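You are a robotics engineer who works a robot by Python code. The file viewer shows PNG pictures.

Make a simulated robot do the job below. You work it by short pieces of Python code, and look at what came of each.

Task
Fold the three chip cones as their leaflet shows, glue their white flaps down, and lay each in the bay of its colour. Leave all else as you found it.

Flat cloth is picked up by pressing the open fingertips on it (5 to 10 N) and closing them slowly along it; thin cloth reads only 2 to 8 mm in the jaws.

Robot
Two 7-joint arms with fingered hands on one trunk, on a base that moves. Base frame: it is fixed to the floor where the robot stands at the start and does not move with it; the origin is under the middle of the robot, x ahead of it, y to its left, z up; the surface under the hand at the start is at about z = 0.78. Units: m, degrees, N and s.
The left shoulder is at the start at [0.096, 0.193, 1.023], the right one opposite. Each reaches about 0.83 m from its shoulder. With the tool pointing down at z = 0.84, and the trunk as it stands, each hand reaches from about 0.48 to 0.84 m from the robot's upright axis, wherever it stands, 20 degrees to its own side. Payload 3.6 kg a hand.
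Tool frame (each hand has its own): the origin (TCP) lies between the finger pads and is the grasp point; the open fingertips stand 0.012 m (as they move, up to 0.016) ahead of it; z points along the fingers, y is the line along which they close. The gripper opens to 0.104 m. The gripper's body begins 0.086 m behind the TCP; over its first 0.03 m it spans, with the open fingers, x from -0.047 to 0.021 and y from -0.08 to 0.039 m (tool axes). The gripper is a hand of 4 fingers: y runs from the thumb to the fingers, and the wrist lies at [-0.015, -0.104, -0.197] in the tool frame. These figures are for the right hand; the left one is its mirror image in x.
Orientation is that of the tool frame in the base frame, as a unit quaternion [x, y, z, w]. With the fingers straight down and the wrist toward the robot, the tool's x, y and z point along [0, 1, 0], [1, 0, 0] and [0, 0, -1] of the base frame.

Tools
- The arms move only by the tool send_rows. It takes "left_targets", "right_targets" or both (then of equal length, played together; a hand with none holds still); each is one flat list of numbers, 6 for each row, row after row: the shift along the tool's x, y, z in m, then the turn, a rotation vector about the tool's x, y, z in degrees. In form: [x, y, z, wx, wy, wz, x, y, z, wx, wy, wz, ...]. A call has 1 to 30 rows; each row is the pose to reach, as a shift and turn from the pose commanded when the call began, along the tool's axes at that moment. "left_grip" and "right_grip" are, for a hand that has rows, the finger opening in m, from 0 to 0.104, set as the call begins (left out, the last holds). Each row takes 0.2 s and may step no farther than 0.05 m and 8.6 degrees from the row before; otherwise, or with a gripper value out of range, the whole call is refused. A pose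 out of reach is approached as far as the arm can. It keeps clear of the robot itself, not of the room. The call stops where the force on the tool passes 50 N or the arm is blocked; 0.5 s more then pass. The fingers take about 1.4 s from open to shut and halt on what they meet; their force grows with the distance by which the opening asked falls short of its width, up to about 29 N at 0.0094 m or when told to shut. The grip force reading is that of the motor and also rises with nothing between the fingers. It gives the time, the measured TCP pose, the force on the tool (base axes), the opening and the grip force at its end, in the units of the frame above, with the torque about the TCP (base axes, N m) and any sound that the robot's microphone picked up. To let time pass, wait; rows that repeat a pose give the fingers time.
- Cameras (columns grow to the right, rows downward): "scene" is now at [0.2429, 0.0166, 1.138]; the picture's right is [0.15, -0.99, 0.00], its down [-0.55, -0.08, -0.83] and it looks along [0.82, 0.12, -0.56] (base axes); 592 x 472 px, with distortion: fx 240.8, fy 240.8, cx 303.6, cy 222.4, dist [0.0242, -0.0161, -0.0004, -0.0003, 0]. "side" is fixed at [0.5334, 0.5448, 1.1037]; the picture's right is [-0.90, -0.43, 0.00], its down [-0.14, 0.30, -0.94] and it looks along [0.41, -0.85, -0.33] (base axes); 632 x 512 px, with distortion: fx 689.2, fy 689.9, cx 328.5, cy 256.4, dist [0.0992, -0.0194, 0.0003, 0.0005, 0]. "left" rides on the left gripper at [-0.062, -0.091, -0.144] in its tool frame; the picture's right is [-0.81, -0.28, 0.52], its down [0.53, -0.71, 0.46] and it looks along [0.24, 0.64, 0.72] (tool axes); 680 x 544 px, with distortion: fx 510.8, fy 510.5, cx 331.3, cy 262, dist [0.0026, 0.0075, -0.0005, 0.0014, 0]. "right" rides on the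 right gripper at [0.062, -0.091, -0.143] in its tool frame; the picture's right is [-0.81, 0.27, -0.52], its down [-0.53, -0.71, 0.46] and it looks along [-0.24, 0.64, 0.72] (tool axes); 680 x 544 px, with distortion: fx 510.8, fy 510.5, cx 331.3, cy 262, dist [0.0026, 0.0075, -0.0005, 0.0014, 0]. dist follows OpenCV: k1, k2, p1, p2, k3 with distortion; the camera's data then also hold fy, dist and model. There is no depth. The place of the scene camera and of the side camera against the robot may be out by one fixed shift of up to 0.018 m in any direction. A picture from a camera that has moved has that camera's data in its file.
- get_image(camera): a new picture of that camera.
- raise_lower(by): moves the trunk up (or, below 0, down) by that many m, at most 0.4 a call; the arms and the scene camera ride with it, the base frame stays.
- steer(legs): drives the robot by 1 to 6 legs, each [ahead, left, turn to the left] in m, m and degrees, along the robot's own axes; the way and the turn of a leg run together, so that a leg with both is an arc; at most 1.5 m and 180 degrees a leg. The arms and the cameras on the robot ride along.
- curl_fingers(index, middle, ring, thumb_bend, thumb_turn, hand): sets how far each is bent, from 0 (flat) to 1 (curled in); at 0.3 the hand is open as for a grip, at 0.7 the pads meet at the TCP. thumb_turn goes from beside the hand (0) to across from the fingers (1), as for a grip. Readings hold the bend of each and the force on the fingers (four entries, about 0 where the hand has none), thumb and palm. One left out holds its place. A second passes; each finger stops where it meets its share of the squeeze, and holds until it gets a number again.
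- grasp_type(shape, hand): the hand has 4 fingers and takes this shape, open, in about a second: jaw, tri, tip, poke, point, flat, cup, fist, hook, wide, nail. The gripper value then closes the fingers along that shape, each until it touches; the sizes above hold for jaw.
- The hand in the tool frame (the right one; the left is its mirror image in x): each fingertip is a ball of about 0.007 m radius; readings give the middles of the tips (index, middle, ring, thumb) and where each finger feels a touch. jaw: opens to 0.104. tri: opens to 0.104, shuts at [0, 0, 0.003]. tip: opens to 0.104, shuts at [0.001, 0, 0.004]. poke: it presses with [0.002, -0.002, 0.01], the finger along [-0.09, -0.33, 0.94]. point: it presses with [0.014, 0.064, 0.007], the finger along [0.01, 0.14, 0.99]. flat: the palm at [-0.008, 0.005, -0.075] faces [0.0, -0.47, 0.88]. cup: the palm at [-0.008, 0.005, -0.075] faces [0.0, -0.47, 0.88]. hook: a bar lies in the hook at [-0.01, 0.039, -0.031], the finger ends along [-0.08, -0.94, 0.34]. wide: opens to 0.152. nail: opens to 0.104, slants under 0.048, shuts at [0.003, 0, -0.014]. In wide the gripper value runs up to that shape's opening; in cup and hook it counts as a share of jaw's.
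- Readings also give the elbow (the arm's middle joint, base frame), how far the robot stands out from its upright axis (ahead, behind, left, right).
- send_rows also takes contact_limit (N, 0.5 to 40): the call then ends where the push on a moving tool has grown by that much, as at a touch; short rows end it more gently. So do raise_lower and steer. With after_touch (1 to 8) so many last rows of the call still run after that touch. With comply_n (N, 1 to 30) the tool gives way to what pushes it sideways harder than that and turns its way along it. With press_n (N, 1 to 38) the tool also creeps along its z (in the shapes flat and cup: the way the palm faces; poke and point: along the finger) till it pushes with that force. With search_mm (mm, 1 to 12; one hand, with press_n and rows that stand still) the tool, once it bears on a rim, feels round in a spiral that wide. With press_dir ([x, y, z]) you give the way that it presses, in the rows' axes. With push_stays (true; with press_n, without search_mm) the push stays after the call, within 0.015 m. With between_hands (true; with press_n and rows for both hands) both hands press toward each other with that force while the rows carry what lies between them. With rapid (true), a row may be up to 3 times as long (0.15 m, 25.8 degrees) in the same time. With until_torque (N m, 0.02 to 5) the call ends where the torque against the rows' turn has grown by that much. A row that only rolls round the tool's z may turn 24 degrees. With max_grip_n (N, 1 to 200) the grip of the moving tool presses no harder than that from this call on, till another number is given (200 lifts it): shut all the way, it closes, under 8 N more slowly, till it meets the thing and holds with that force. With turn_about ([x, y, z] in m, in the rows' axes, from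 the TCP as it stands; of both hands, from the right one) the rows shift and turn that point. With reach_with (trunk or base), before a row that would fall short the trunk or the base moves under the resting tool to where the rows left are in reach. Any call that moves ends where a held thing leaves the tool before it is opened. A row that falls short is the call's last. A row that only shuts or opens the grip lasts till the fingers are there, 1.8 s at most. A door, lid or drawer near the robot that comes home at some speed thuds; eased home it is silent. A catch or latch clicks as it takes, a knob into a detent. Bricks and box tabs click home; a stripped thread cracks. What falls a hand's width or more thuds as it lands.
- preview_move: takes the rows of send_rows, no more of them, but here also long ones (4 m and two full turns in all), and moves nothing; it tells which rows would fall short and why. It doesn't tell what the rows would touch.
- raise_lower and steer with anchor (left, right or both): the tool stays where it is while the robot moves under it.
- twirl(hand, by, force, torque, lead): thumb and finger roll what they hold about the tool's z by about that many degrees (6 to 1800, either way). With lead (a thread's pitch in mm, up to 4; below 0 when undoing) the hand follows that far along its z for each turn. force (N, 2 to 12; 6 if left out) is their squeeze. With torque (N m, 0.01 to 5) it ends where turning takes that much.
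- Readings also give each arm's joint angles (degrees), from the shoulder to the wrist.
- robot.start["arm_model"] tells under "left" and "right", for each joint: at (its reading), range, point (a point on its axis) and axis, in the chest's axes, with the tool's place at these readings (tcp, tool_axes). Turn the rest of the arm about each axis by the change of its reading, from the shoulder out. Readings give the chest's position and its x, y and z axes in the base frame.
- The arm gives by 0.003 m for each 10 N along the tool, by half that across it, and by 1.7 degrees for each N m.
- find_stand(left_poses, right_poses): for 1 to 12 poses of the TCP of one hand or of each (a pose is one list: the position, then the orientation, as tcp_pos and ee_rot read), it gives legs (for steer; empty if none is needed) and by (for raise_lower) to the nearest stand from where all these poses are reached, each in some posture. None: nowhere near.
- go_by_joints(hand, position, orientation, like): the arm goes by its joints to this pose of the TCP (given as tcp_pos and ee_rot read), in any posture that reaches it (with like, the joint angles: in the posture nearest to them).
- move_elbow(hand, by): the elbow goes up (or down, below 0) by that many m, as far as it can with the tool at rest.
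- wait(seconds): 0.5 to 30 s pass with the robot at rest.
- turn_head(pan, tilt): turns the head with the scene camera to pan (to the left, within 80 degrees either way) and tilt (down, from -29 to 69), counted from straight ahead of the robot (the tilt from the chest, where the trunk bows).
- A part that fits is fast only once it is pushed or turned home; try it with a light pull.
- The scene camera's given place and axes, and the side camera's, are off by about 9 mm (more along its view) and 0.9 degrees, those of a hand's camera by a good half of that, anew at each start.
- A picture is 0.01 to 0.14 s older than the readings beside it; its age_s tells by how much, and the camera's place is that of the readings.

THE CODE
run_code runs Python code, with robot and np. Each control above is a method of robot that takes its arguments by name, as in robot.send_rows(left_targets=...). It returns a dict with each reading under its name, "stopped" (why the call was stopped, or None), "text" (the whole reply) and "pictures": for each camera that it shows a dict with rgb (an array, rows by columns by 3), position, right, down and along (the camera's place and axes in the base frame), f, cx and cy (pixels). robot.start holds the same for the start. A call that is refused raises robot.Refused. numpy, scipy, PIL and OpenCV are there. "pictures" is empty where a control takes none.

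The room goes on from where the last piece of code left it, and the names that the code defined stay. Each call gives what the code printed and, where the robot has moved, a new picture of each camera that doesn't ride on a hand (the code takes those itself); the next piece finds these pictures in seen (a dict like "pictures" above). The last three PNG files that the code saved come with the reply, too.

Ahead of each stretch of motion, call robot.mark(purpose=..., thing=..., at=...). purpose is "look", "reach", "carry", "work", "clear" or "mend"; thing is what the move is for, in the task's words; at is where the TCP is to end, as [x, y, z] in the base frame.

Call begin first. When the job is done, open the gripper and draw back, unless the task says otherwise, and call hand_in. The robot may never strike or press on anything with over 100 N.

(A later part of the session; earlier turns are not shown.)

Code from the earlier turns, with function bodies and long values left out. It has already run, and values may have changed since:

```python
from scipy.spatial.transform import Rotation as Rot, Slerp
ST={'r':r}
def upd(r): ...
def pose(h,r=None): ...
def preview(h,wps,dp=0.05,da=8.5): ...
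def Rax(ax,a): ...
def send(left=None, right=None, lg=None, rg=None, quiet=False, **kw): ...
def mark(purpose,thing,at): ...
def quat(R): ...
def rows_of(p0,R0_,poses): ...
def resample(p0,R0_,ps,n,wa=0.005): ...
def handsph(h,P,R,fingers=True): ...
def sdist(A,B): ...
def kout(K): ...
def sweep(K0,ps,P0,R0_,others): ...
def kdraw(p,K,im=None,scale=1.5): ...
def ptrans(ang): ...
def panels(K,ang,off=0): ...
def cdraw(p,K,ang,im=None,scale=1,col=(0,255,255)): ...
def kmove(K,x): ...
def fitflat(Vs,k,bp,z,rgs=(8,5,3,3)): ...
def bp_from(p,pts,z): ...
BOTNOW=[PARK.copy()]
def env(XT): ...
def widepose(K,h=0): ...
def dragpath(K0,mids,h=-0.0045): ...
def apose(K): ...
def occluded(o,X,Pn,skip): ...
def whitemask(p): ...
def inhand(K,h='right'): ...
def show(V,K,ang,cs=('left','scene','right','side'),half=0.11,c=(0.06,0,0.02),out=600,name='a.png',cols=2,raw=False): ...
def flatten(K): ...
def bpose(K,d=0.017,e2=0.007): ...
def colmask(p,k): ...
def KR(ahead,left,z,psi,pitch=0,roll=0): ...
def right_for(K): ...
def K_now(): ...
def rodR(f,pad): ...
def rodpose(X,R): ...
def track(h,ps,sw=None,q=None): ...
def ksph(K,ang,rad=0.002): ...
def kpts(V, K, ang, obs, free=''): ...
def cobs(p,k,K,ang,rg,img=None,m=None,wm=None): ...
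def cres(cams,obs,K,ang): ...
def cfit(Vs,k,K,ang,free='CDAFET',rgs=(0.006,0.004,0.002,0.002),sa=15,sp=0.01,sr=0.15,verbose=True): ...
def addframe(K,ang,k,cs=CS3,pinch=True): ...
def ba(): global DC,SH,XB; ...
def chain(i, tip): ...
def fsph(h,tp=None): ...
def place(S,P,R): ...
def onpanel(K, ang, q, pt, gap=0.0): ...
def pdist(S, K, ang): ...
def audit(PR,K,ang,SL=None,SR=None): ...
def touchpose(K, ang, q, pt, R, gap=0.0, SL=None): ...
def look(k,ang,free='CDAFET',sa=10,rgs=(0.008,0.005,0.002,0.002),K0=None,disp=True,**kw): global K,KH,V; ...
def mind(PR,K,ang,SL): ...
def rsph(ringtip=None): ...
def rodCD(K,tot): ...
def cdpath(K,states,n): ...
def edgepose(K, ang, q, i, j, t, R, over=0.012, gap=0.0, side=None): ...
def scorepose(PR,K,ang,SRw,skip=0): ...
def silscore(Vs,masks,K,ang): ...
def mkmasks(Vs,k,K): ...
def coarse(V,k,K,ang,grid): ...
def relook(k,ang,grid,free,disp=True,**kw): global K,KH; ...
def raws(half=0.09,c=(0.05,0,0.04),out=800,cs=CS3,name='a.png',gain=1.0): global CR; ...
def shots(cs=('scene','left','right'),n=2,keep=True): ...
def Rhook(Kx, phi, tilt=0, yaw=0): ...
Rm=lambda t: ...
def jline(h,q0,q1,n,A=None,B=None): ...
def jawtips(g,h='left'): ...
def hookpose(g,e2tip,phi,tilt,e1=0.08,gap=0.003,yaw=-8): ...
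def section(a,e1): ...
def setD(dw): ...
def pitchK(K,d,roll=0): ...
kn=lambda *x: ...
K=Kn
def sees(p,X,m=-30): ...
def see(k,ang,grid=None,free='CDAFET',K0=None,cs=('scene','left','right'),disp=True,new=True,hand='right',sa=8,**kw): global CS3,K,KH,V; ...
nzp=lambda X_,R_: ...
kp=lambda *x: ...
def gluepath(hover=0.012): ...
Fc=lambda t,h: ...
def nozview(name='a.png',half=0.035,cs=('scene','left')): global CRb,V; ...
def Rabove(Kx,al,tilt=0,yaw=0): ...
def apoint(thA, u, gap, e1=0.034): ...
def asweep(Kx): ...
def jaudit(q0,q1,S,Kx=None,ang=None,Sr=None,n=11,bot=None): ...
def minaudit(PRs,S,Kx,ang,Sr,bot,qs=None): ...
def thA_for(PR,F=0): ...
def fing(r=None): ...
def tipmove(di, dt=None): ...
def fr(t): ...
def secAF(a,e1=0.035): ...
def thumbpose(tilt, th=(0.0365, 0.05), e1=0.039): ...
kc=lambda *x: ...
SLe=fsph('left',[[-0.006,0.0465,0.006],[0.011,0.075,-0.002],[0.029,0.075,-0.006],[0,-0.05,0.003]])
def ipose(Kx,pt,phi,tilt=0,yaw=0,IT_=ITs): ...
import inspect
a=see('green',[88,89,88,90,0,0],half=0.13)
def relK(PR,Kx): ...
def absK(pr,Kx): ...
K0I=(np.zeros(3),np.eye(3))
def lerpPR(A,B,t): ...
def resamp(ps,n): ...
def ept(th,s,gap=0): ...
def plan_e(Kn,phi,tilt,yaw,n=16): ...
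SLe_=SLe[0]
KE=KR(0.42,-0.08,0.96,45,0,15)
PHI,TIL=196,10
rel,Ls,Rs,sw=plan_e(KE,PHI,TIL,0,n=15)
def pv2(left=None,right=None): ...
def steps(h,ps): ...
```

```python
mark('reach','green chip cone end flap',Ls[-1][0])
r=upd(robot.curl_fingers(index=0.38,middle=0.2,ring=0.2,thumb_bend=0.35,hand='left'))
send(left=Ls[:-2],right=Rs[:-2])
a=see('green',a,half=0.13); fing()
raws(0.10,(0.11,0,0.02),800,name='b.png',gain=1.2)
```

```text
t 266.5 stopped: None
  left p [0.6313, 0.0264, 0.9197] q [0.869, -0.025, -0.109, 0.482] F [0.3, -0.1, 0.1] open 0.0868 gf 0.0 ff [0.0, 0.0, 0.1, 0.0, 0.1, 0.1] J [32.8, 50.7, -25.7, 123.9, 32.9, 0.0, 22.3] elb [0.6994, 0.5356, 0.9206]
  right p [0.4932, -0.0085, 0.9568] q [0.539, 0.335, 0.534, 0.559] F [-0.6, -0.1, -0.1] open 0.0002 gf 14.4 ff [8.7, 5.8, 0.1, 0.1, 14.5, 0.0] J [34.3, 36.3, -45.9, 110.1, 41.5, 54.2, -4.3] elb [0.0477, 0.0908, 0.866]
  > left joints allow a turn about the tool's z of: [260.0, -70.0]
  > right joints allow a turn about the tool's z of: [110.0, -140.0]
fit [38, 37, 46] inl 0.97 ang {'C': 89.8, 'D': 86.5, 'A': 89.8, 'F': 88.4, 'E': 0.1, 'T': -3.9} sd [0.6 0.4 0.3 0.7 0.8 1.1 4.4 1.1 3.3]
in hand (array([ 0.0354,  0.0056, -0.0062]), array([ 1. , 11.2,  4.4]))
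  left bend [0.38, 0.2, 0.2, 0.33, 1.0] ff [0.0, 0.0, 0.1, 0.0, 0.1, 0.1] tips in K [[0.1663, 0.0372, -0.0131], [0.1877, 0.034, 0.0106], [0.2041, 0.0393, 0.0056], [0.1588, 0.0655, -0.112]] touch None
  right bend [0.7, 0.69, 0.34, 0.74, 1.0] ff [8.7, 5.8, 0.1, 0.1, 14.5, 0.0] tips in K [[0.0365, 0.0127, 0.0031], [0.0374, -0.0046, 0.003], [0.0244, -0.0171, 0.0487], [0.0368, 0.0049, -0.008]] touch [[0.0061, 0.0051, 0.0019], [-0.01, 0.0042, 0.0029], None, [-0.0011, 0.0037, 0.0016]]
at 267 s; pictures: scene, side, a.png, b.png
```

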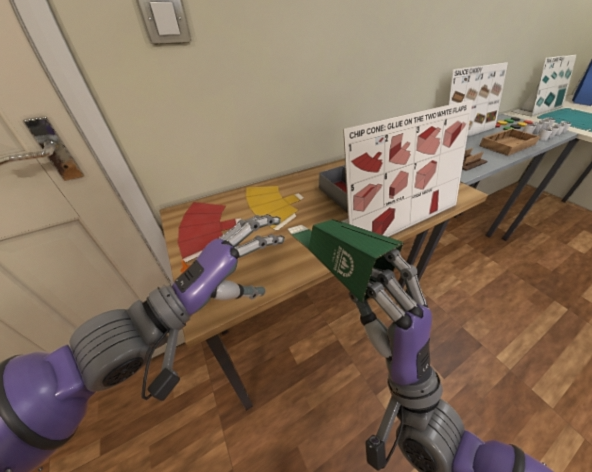

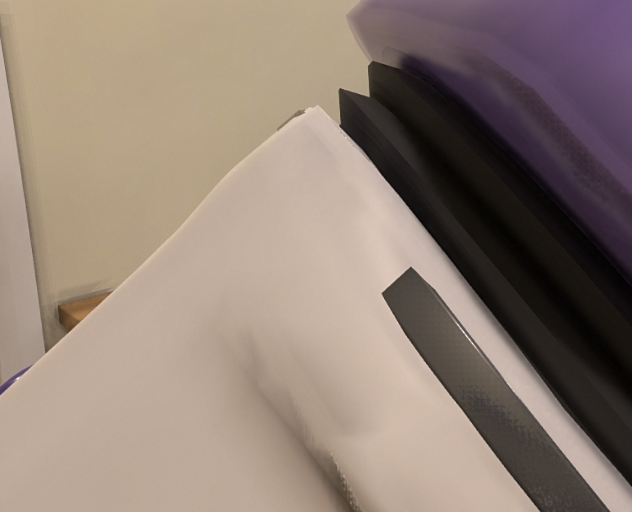

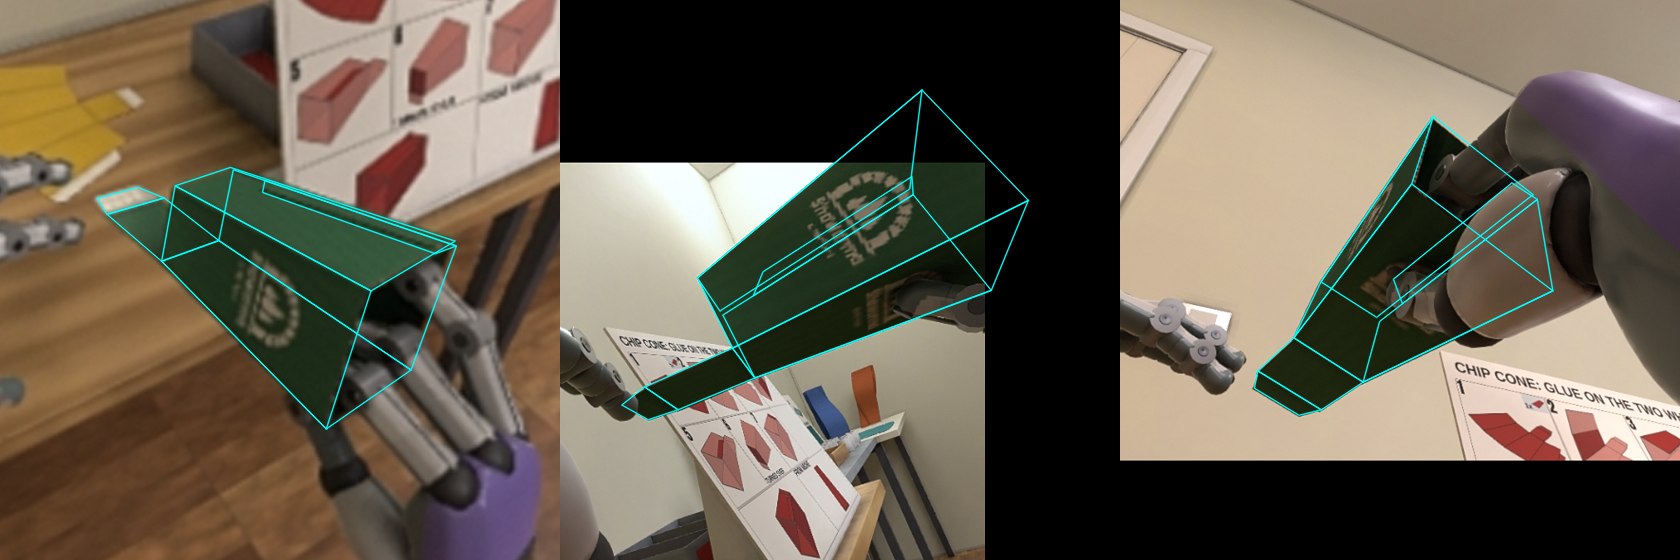

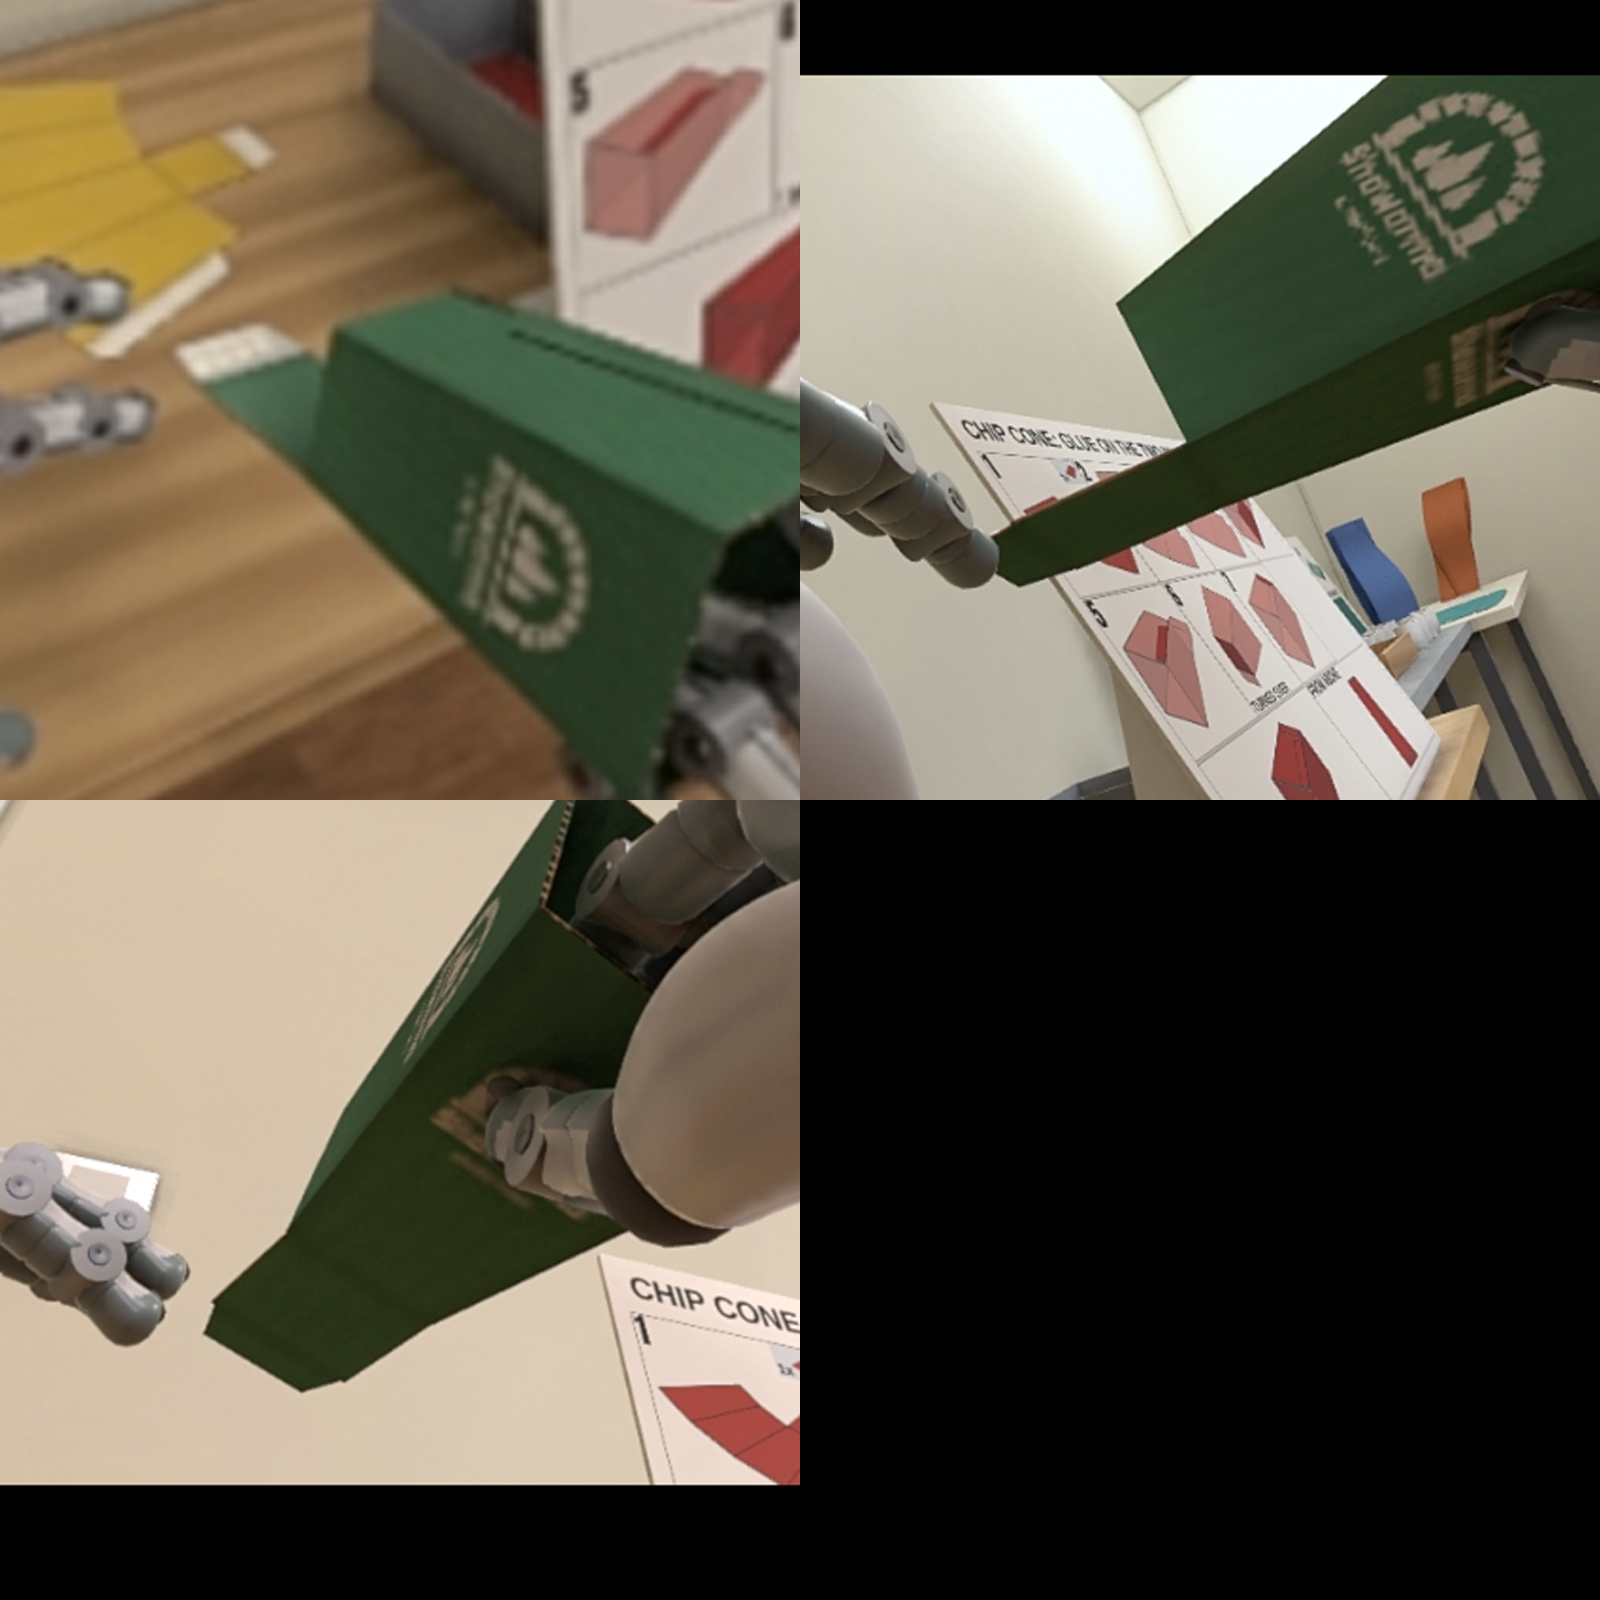

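```python
IT=np.array(ST['r']['left_fingertips'][0]); print(IT)
ip=lambda pt,Kx=None,phi=None,tilt=None:ipose(K if Kx is None else Kx,pt,PHI if phi is None else phi,TIL if tilt is None else tilt,0,IT)
w=[ip((0.168,0.02,-0.015)),ip((0.169,0.003,-0.012))]+[ip(ept(th,s)) for th,s in ((5,0.055),(15,0.055),(25,0.055),(35,0.056),(45,0.056),(55,0.057),(65,0.057),(73,0.058),(80,0.058))]
mark('work','green chip cone end panel',w[-1][0])
send(left=w)
a=see('green',[90,87,90,89,75,0],grid=None,half=0.10,c=(0.09,0,0.03)); fing()
raws(0.07,(0.11,0,0.03),800,name='b.png',gain=1.2)
```

```text
[-0.0057  0.0489  0.0042]
t 269.2 stopped: None
  left p [0.5886, -0.02, 0.9776] q [0.872, -0.024, -0.108, 0.477] F [0.4, -0.5, -0.2] open 0.088 gf 0.5 ff [0.2, 0.0, 0.0, 0.0, 0.1, 0.0] J [43.3, 37.2, -26.7, 129.4, 28.4, -21.7, 23.7] elb [0.678, 0.4612, 0.8844]
  > left joints allow a turn about the tool's z of: [280.0, -70.0]
fit [36, 39, 38] inl 0.94 ang {'C': 89.8, 'D': 86.6, 'A': 89.0, 'F': 84.3, 'E': 70.2, 'T': -28.4} sd [0.5 0.3 0.3 0.6 0.8 0.8 3.2 0.8 4.8]
in hand (array([ 0.0338,  0.0063, -0.0054]), array([1. , 3.6, 2.8]))
  left bend [0.38, 0.2, 0.2, 0.32, 1.0] ff [0.2, 0.0, 0.0, 0.0, 0.1, 0.0] tips in K [[0.1401, -0.0012, 0.0442], [0.1645, -0.0054, 0.0646], [0.1801, -0.0, 0.0577], [0.1196, 0.0309, -0.0517]] touch None
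  right bend [0.7, 0.69, 0.34, 0.74, 1.0] ff [8.7, 6.0, 0.0, 0.0, 14.5, 0.0] tips in K [[0.0362, 0.0131, 0.0038], [0.0371, -0.0045, 0.005], [0.0299, -0.0179, 0.0498], [0.035, 0.0057, -0.0074]] touch [[0.0064, 0.0049, 0.0038], [-0.0109, 0.0039, 0.0031], None, [-0.0006, 0.0032, 0.0015]]
at 269 s; pictures: scene, side, a.png, b.png
```

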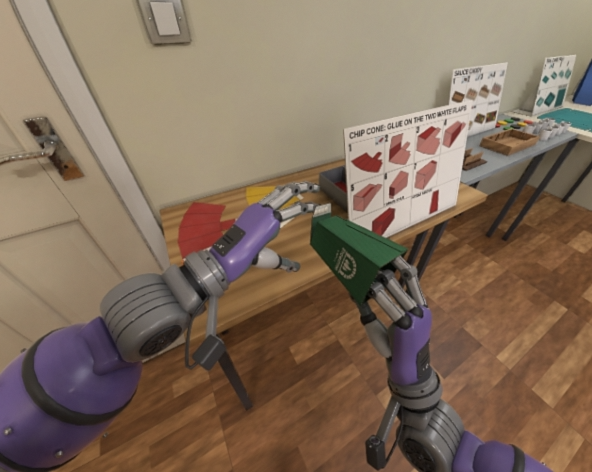

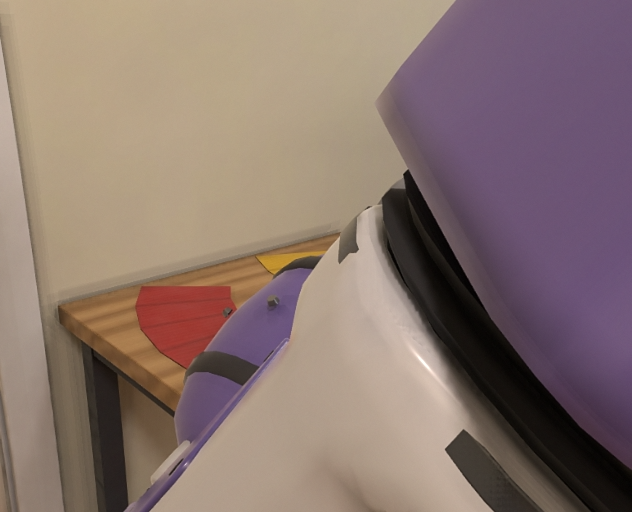

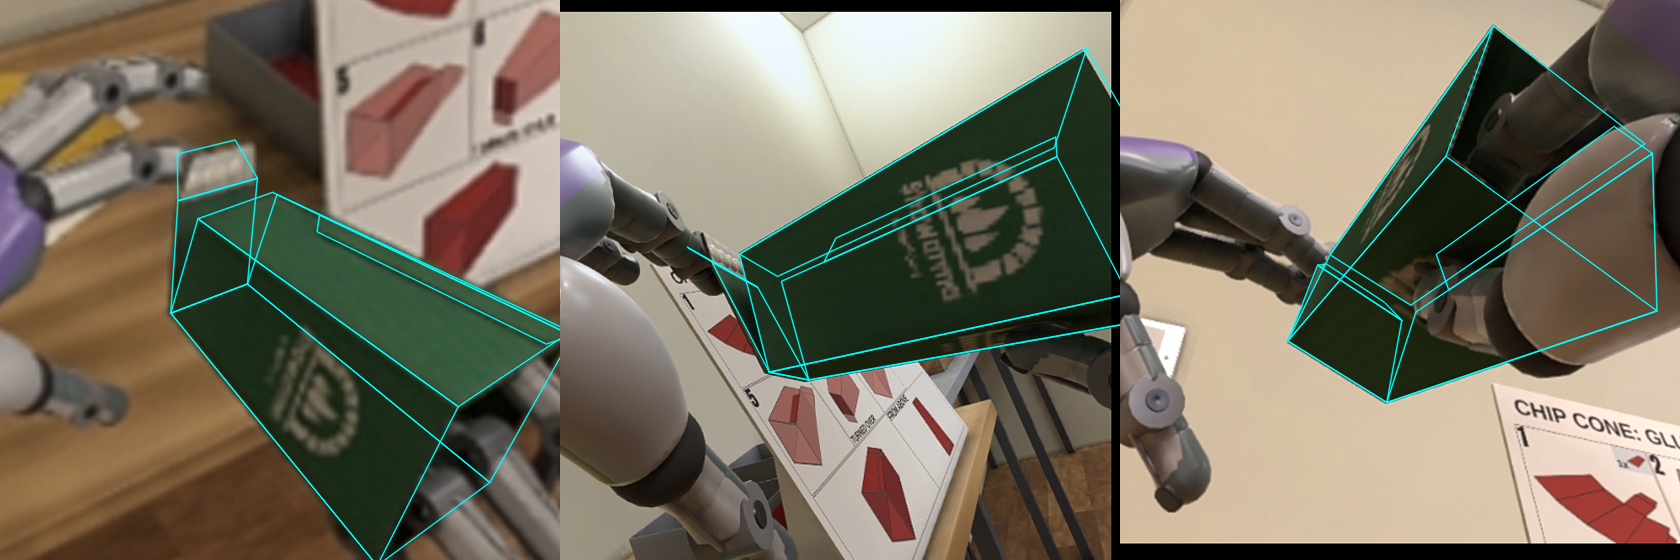

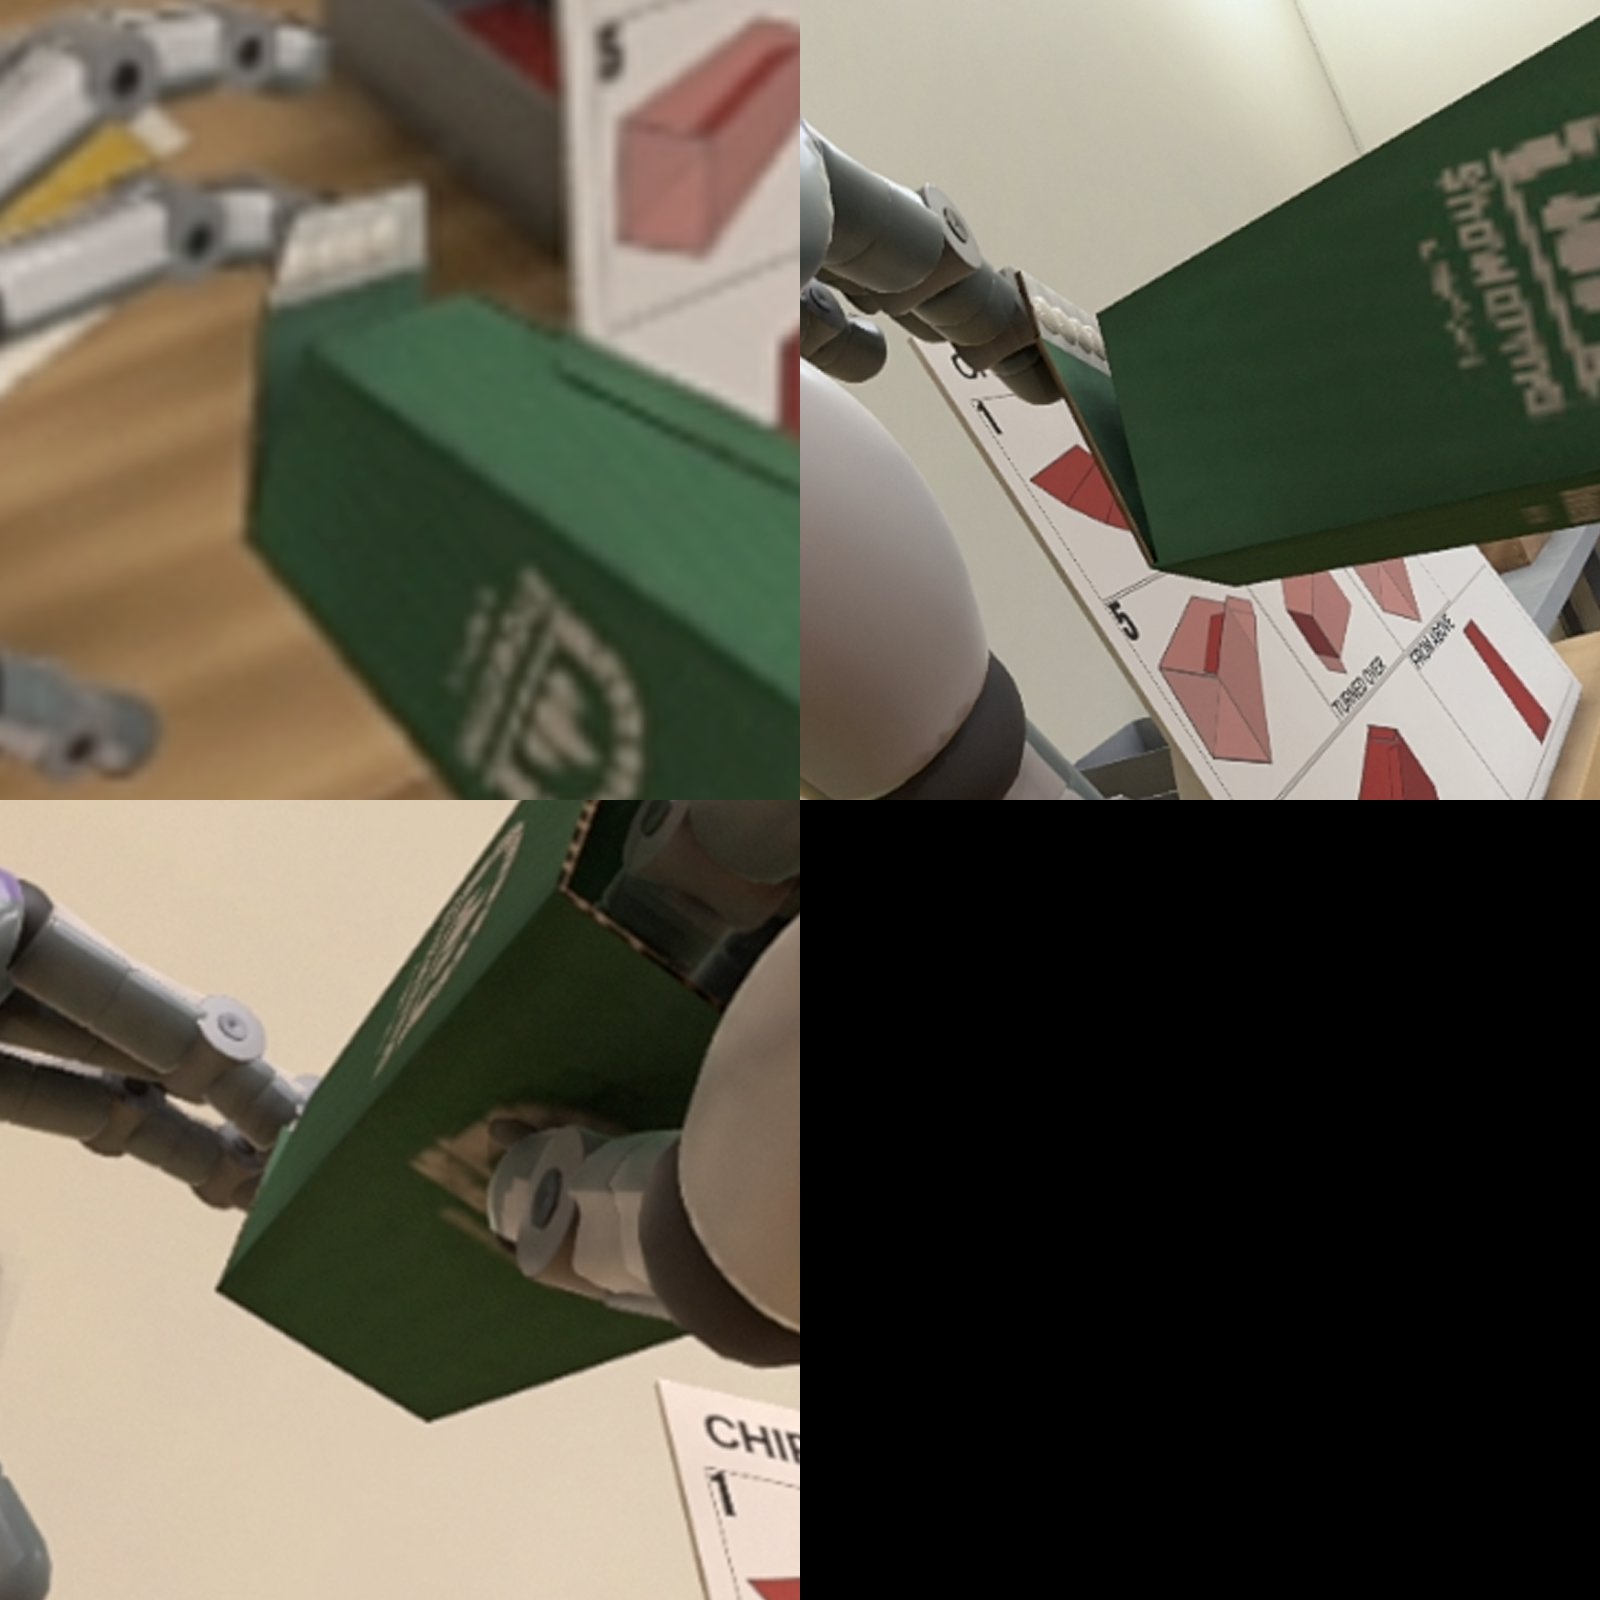

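```python
IT=np.array(ST['r']['left_fingertips'][0])
w=[ip(ept(th,s)+[0,-0.001,0]) for th,s in ((72,0.054),(75,0.058),(79,0.061),(82,0.062))]
mark('work','green chip cone end flap',w[-1][0])
send(left=w)
a=see('green',[90,87,90,89,80,5],grid=None,half=0.10,c=(0.09,0,0.03),free='CDAFE'); fing()
raws(0.05,(0.12,0,0.04),700,cs=('scene','left'),name='b.png',gain=1.2)
```

```text
t 270.5 stopped: None
  left p [0.5812, -0.0251, 0.9904] q [0.864, -0.072, -0.055, 0.495] F [-0.6, 0.2, -0.7] open 0.0862 gf 0.1 ff [0.1, 0.0, 0.0, 0.0, 0.0, 0.0] J [47.0, 39.5, -29.8, 129.5, 27.3, -19.4, 19.7] elb [0.6954, 0.4567, 0.8963]
  > left joints allow a turn about the tool's z of: [280.0, -60.0]
fit [37, 43, 38] inl 0.92 ang {'C': 89.6, 'D': 87.8, 'A': 89.1, 'F': 91.7, 'E': 82.0, 'T': 5.0} sd [0.5 0.4 0.2 0.6 0.7 1.1 7.8 0.6]
in hand (array([ 0.033 ,  0.0068, -0.0062]), array([1.1, 4.5, 2.1]))
  left bend [0.38, 0.2, 0.2, 0.33, 1.0] ff [0.1, 0.0, 0.0, 0.0, 0.0, 0.0] tips in K [[0.1275, -0.0033, 0.0608], [0.1483, -0.007, 0.085], [0.1649, -0.0016, 0.0806], [0.122, 0.027, -0.0363]] touch None
  right bend [0.7, 0.69, 0.34, 0.74, 1.0] ff [8.7, 6.0, 0.0, 0.0, 14.8, 0.0] tips in K [[0.0353, 0.0135, 0.0032], [0.0362, -0.0041, 0.0042], [0.0282, -0.018, 0.0487], [0.0343, 0.0062, -0.0082]] touch [[0.0065, 0.0046, 0.0027], [-0.0106, 0.004, 0.0027], None, [-0.0013, 0.0036, 0.0009]]
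at 270 s; pictures: scene, side, a.png, b.png
```

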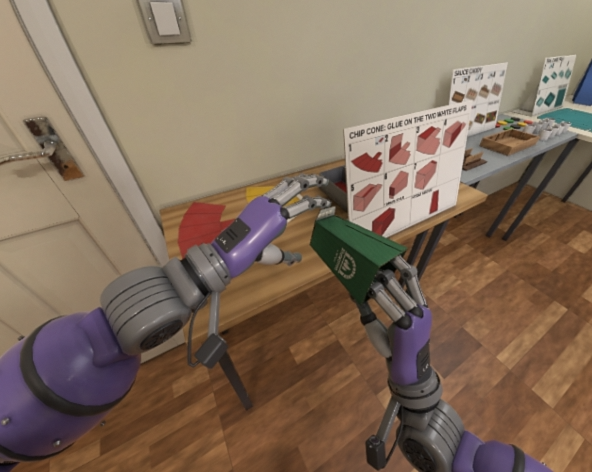

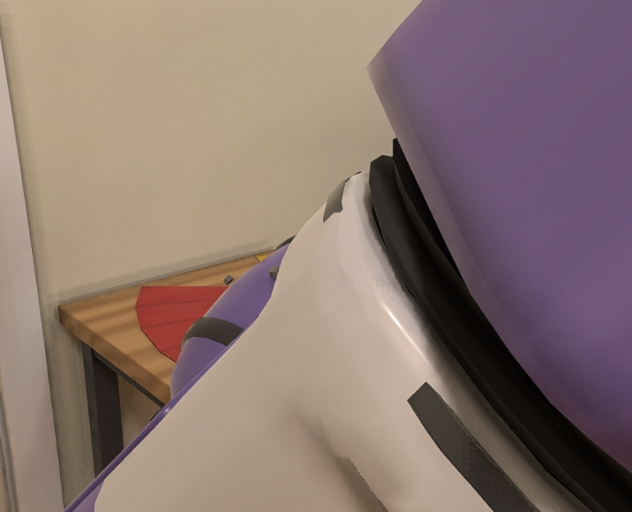

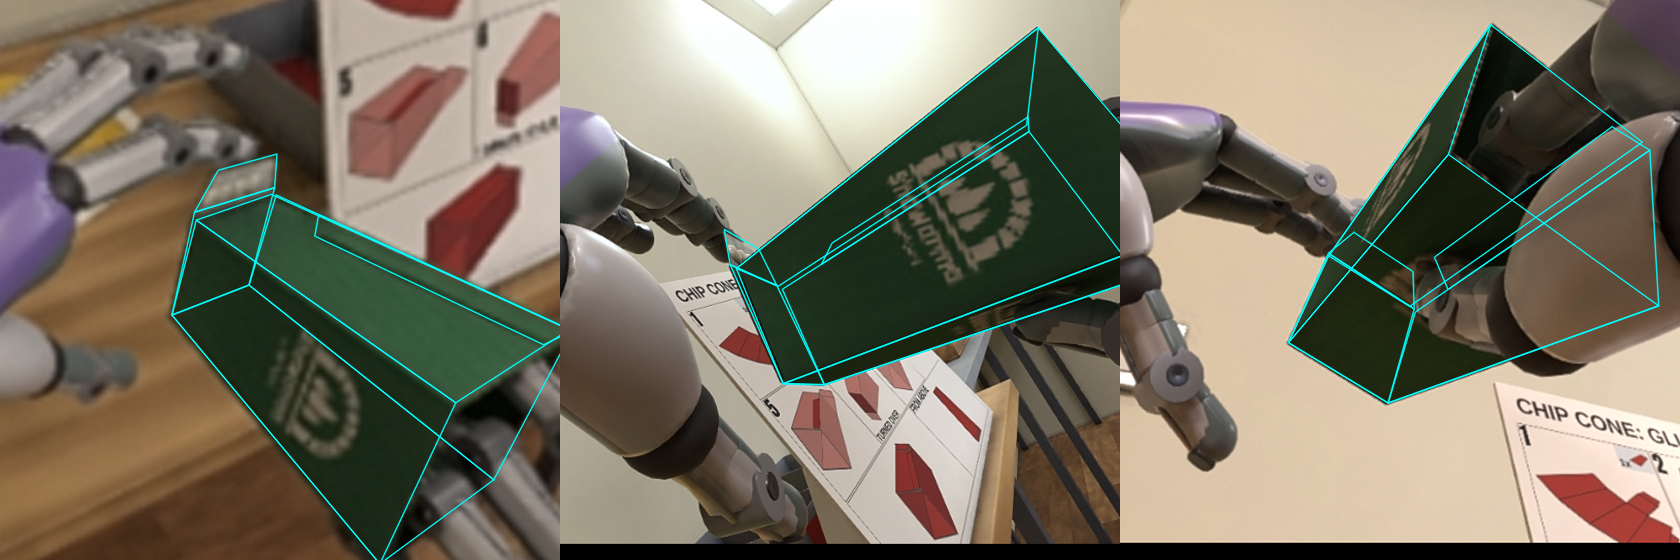

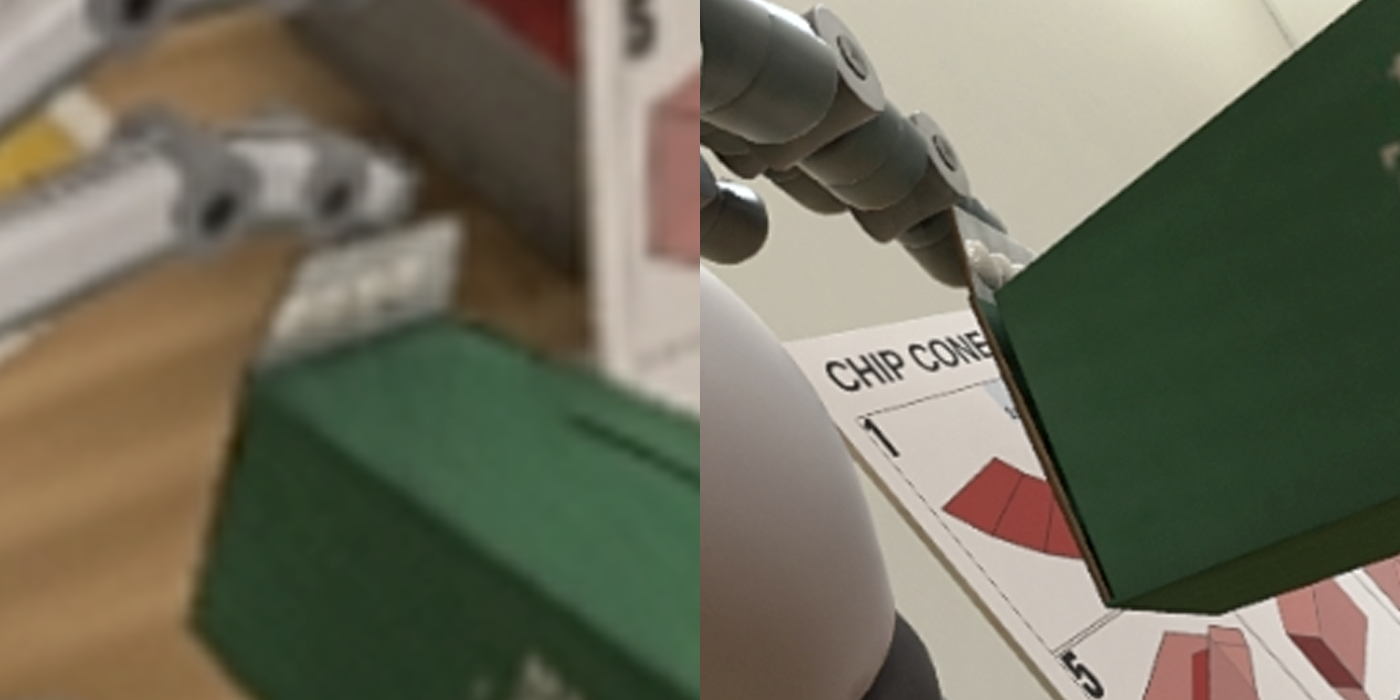

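```python
def pK(Kx,deg,piv=(0.035,0,0)):
    c=Kx[0]+Kx[1]@np.array(piv); R=Kx[1]@Rax([0,1,0],deg); return c-R@np.array(piv),R
Kb=K
w=[ip((x,-0.002,z),pK(Kb,dp)) for x,z,dp in ((0.1262,0.0638,0),(0.1235,0.0645,0),(0.1205,0.064,0.5),(0.1175,0.0628,1.2),(0.115,0.0615,2.5))]
mark('work','green chip cone end flap',w[-1][0])
send(left=w)
a=see('green',[90,87,90,89,84,40],grid=None,half=0.10,c=(0.09,0,0.03),free='CDAFE'); fing()
raws(0.05,(0.12,0,0.04),700,cs=('scene','left'),name='b.png',gain=1.2)
```

```text
t 271.9 stopped: None
  left p [0.5714, -0.0187, 0.9877] q [0.861, -0.047, -0.079, 0.5] F [0.0, -0.7, 0.1] open 0.088 gf 0.1 ff [0.0, 0.0, 0.0, 0.0, 0.0, 0.0] J [42.5, 35.4, -27.6, 131.3, 24.8, -20.7, 20.8] elb [0.6732, 0.4567, 0.8761]
  > left joints allow a turn about the tool's z of: [280.0, -50.0]
fit [35, 40, 35] inl 0.96 ang {'C': 90.8, 'D': 86.1, 'A': 86.9, 'F': 88.8, 'E': 88.1, 'T': 40.0} sd [0.5 0.3 0.4 0.6 0.7 0.8 2.9 1.2]
in hand (array([ 0.0344,  0.0068, -0.0057]), array([1.3, 8.4, 1.1]))
  left bend [0.38, 0.2, 0.2, 0.32, 1.0] ff [0.0, 0.0, 0.0, 0.0, 0.0, 0.0] tips in K [[0.1163, -0.0004, 0.0647], [0.1371, -0.0041, 0.0889], [0.1536, 0.0013, 0.0845], [0.1114, 0.0308, -0.034]] touch None
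  right bend [0.7, 0.69, 0.34, 0.74, 1.0] ff [8.5, 6.1, 0.1, 0.0, 14.7, 0.0] tips in K [[0.0361, 0.0133, 0.0039], [0.0369, -0.0043, 0.0047], [0.026, -0.019, 0.0482], [0.0358, 0.0062, -0.0076]] touch [[0.006, 0.0052, 0.0016], [-0.011, 0.0041, 0.0025], None, [-0.0008, 0.0029, 0.0027]]
at 272 s; pictures: scene, side, a.png, b.png
```

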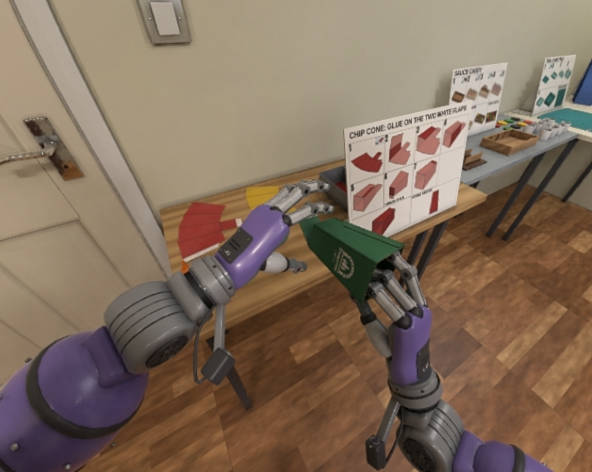

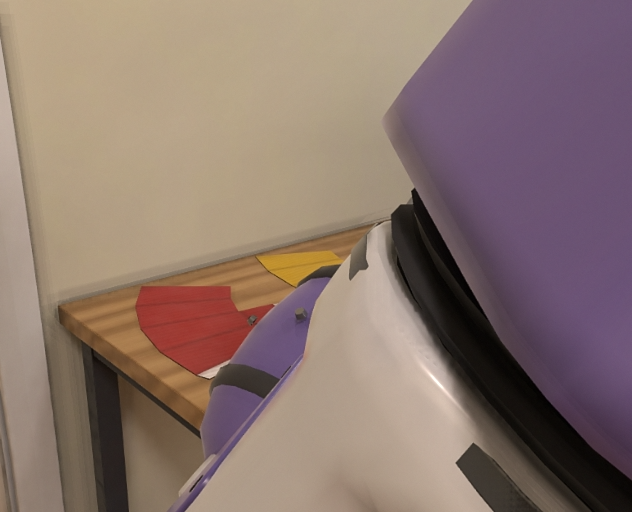

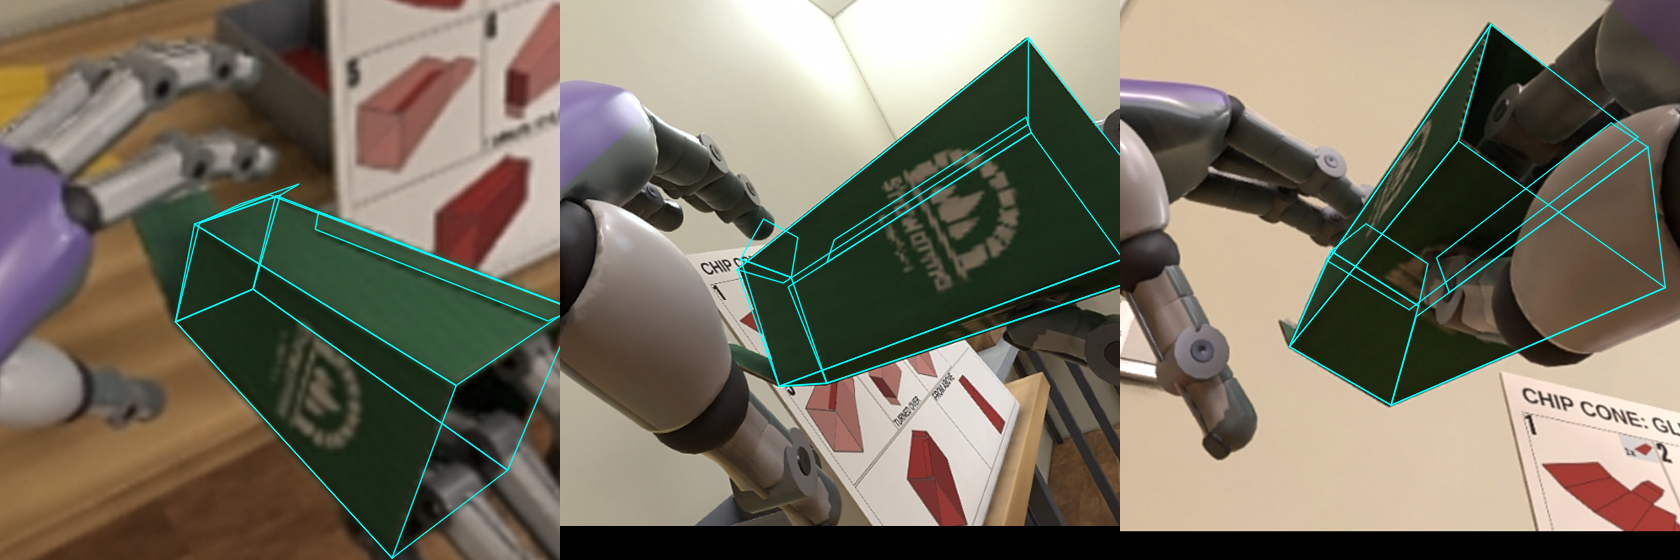

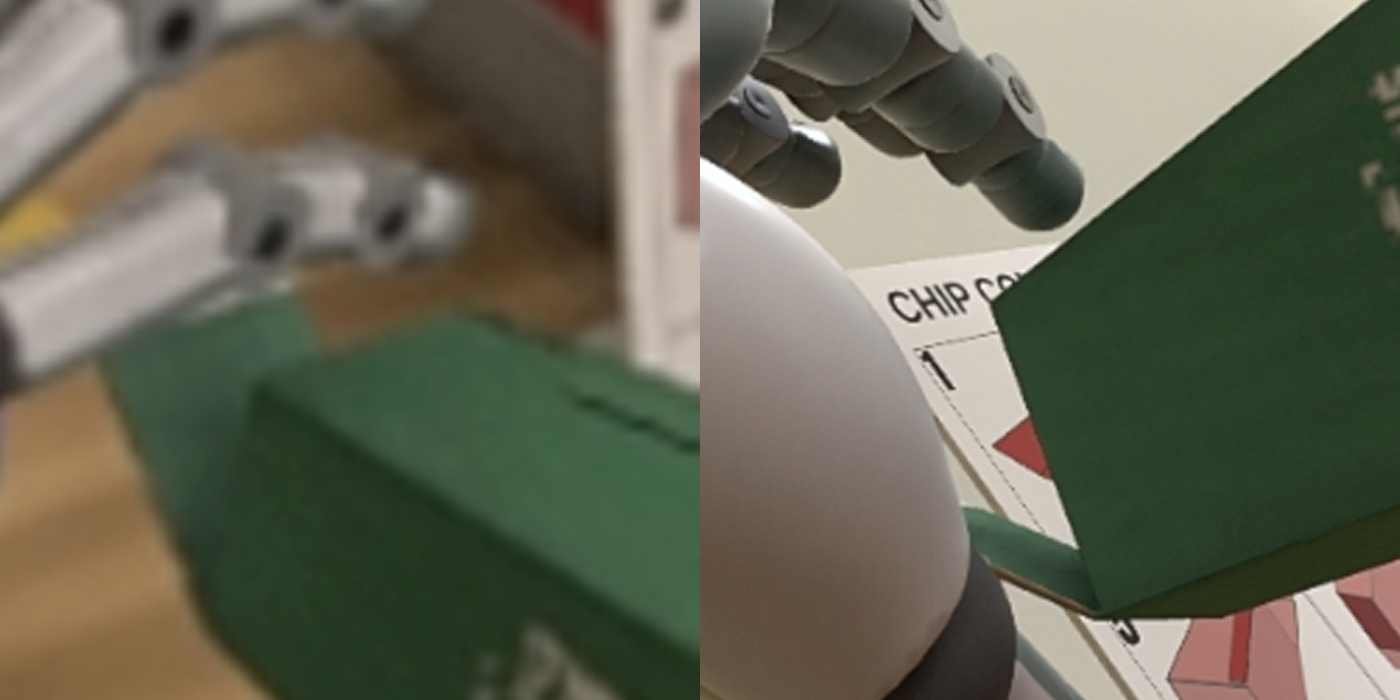

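```python
a=see('green',[90,87,90,89,45,3],grid=None,half=0.10,c=(0.11,0,0.03),free='CDAFE',new=False); fing()
```

```text
fit [34, 43, 28] inl 0.94 ang {'C': 90.8, 'D': 86.1, 'A': 87.5, 'F': 94.5, 'E': 46.9, 'T': 3.0} sd [0.5 0.3 0.4 0.7 0.7 1.2 9.3 1.1]
in hand (array([ 0.0344,  0.0068, -0.0056]), array([1.2, 8.4, 0.9]))
  left bend [0.38, 0.2, 0.2, 0.32, 1.0] ff [0.0, 0.0, 0.0, 0.0, 0.0, 0.0] tips in K [[0.1162, -0.0004, 0.0648], [0.1371, -0.0041, 0.089], [0.1536, 0.0014, 0.0846], [0.1113, 0.0311, -0.0338]] touch None
  right bend [0.7, 0.69, 0.34, 0.74, 1.0] ff [8.5, 6.1, 0.1, 0.0, 14.7, 0.0] tips in K [[0.0361, 0.0133, 0.004], [0.0369, -0.0043, 0.0047], [0.026, -0.0191, 0.0482], [0.0358, 0.0063, -0.0076]] touch [[0.006, 0.0052, 0.0016], [-0.011, 0.0041, 0.0025], None, [-0.0008, 0.0029, 0.0027]]
at 272 s; pictures: a.png
```

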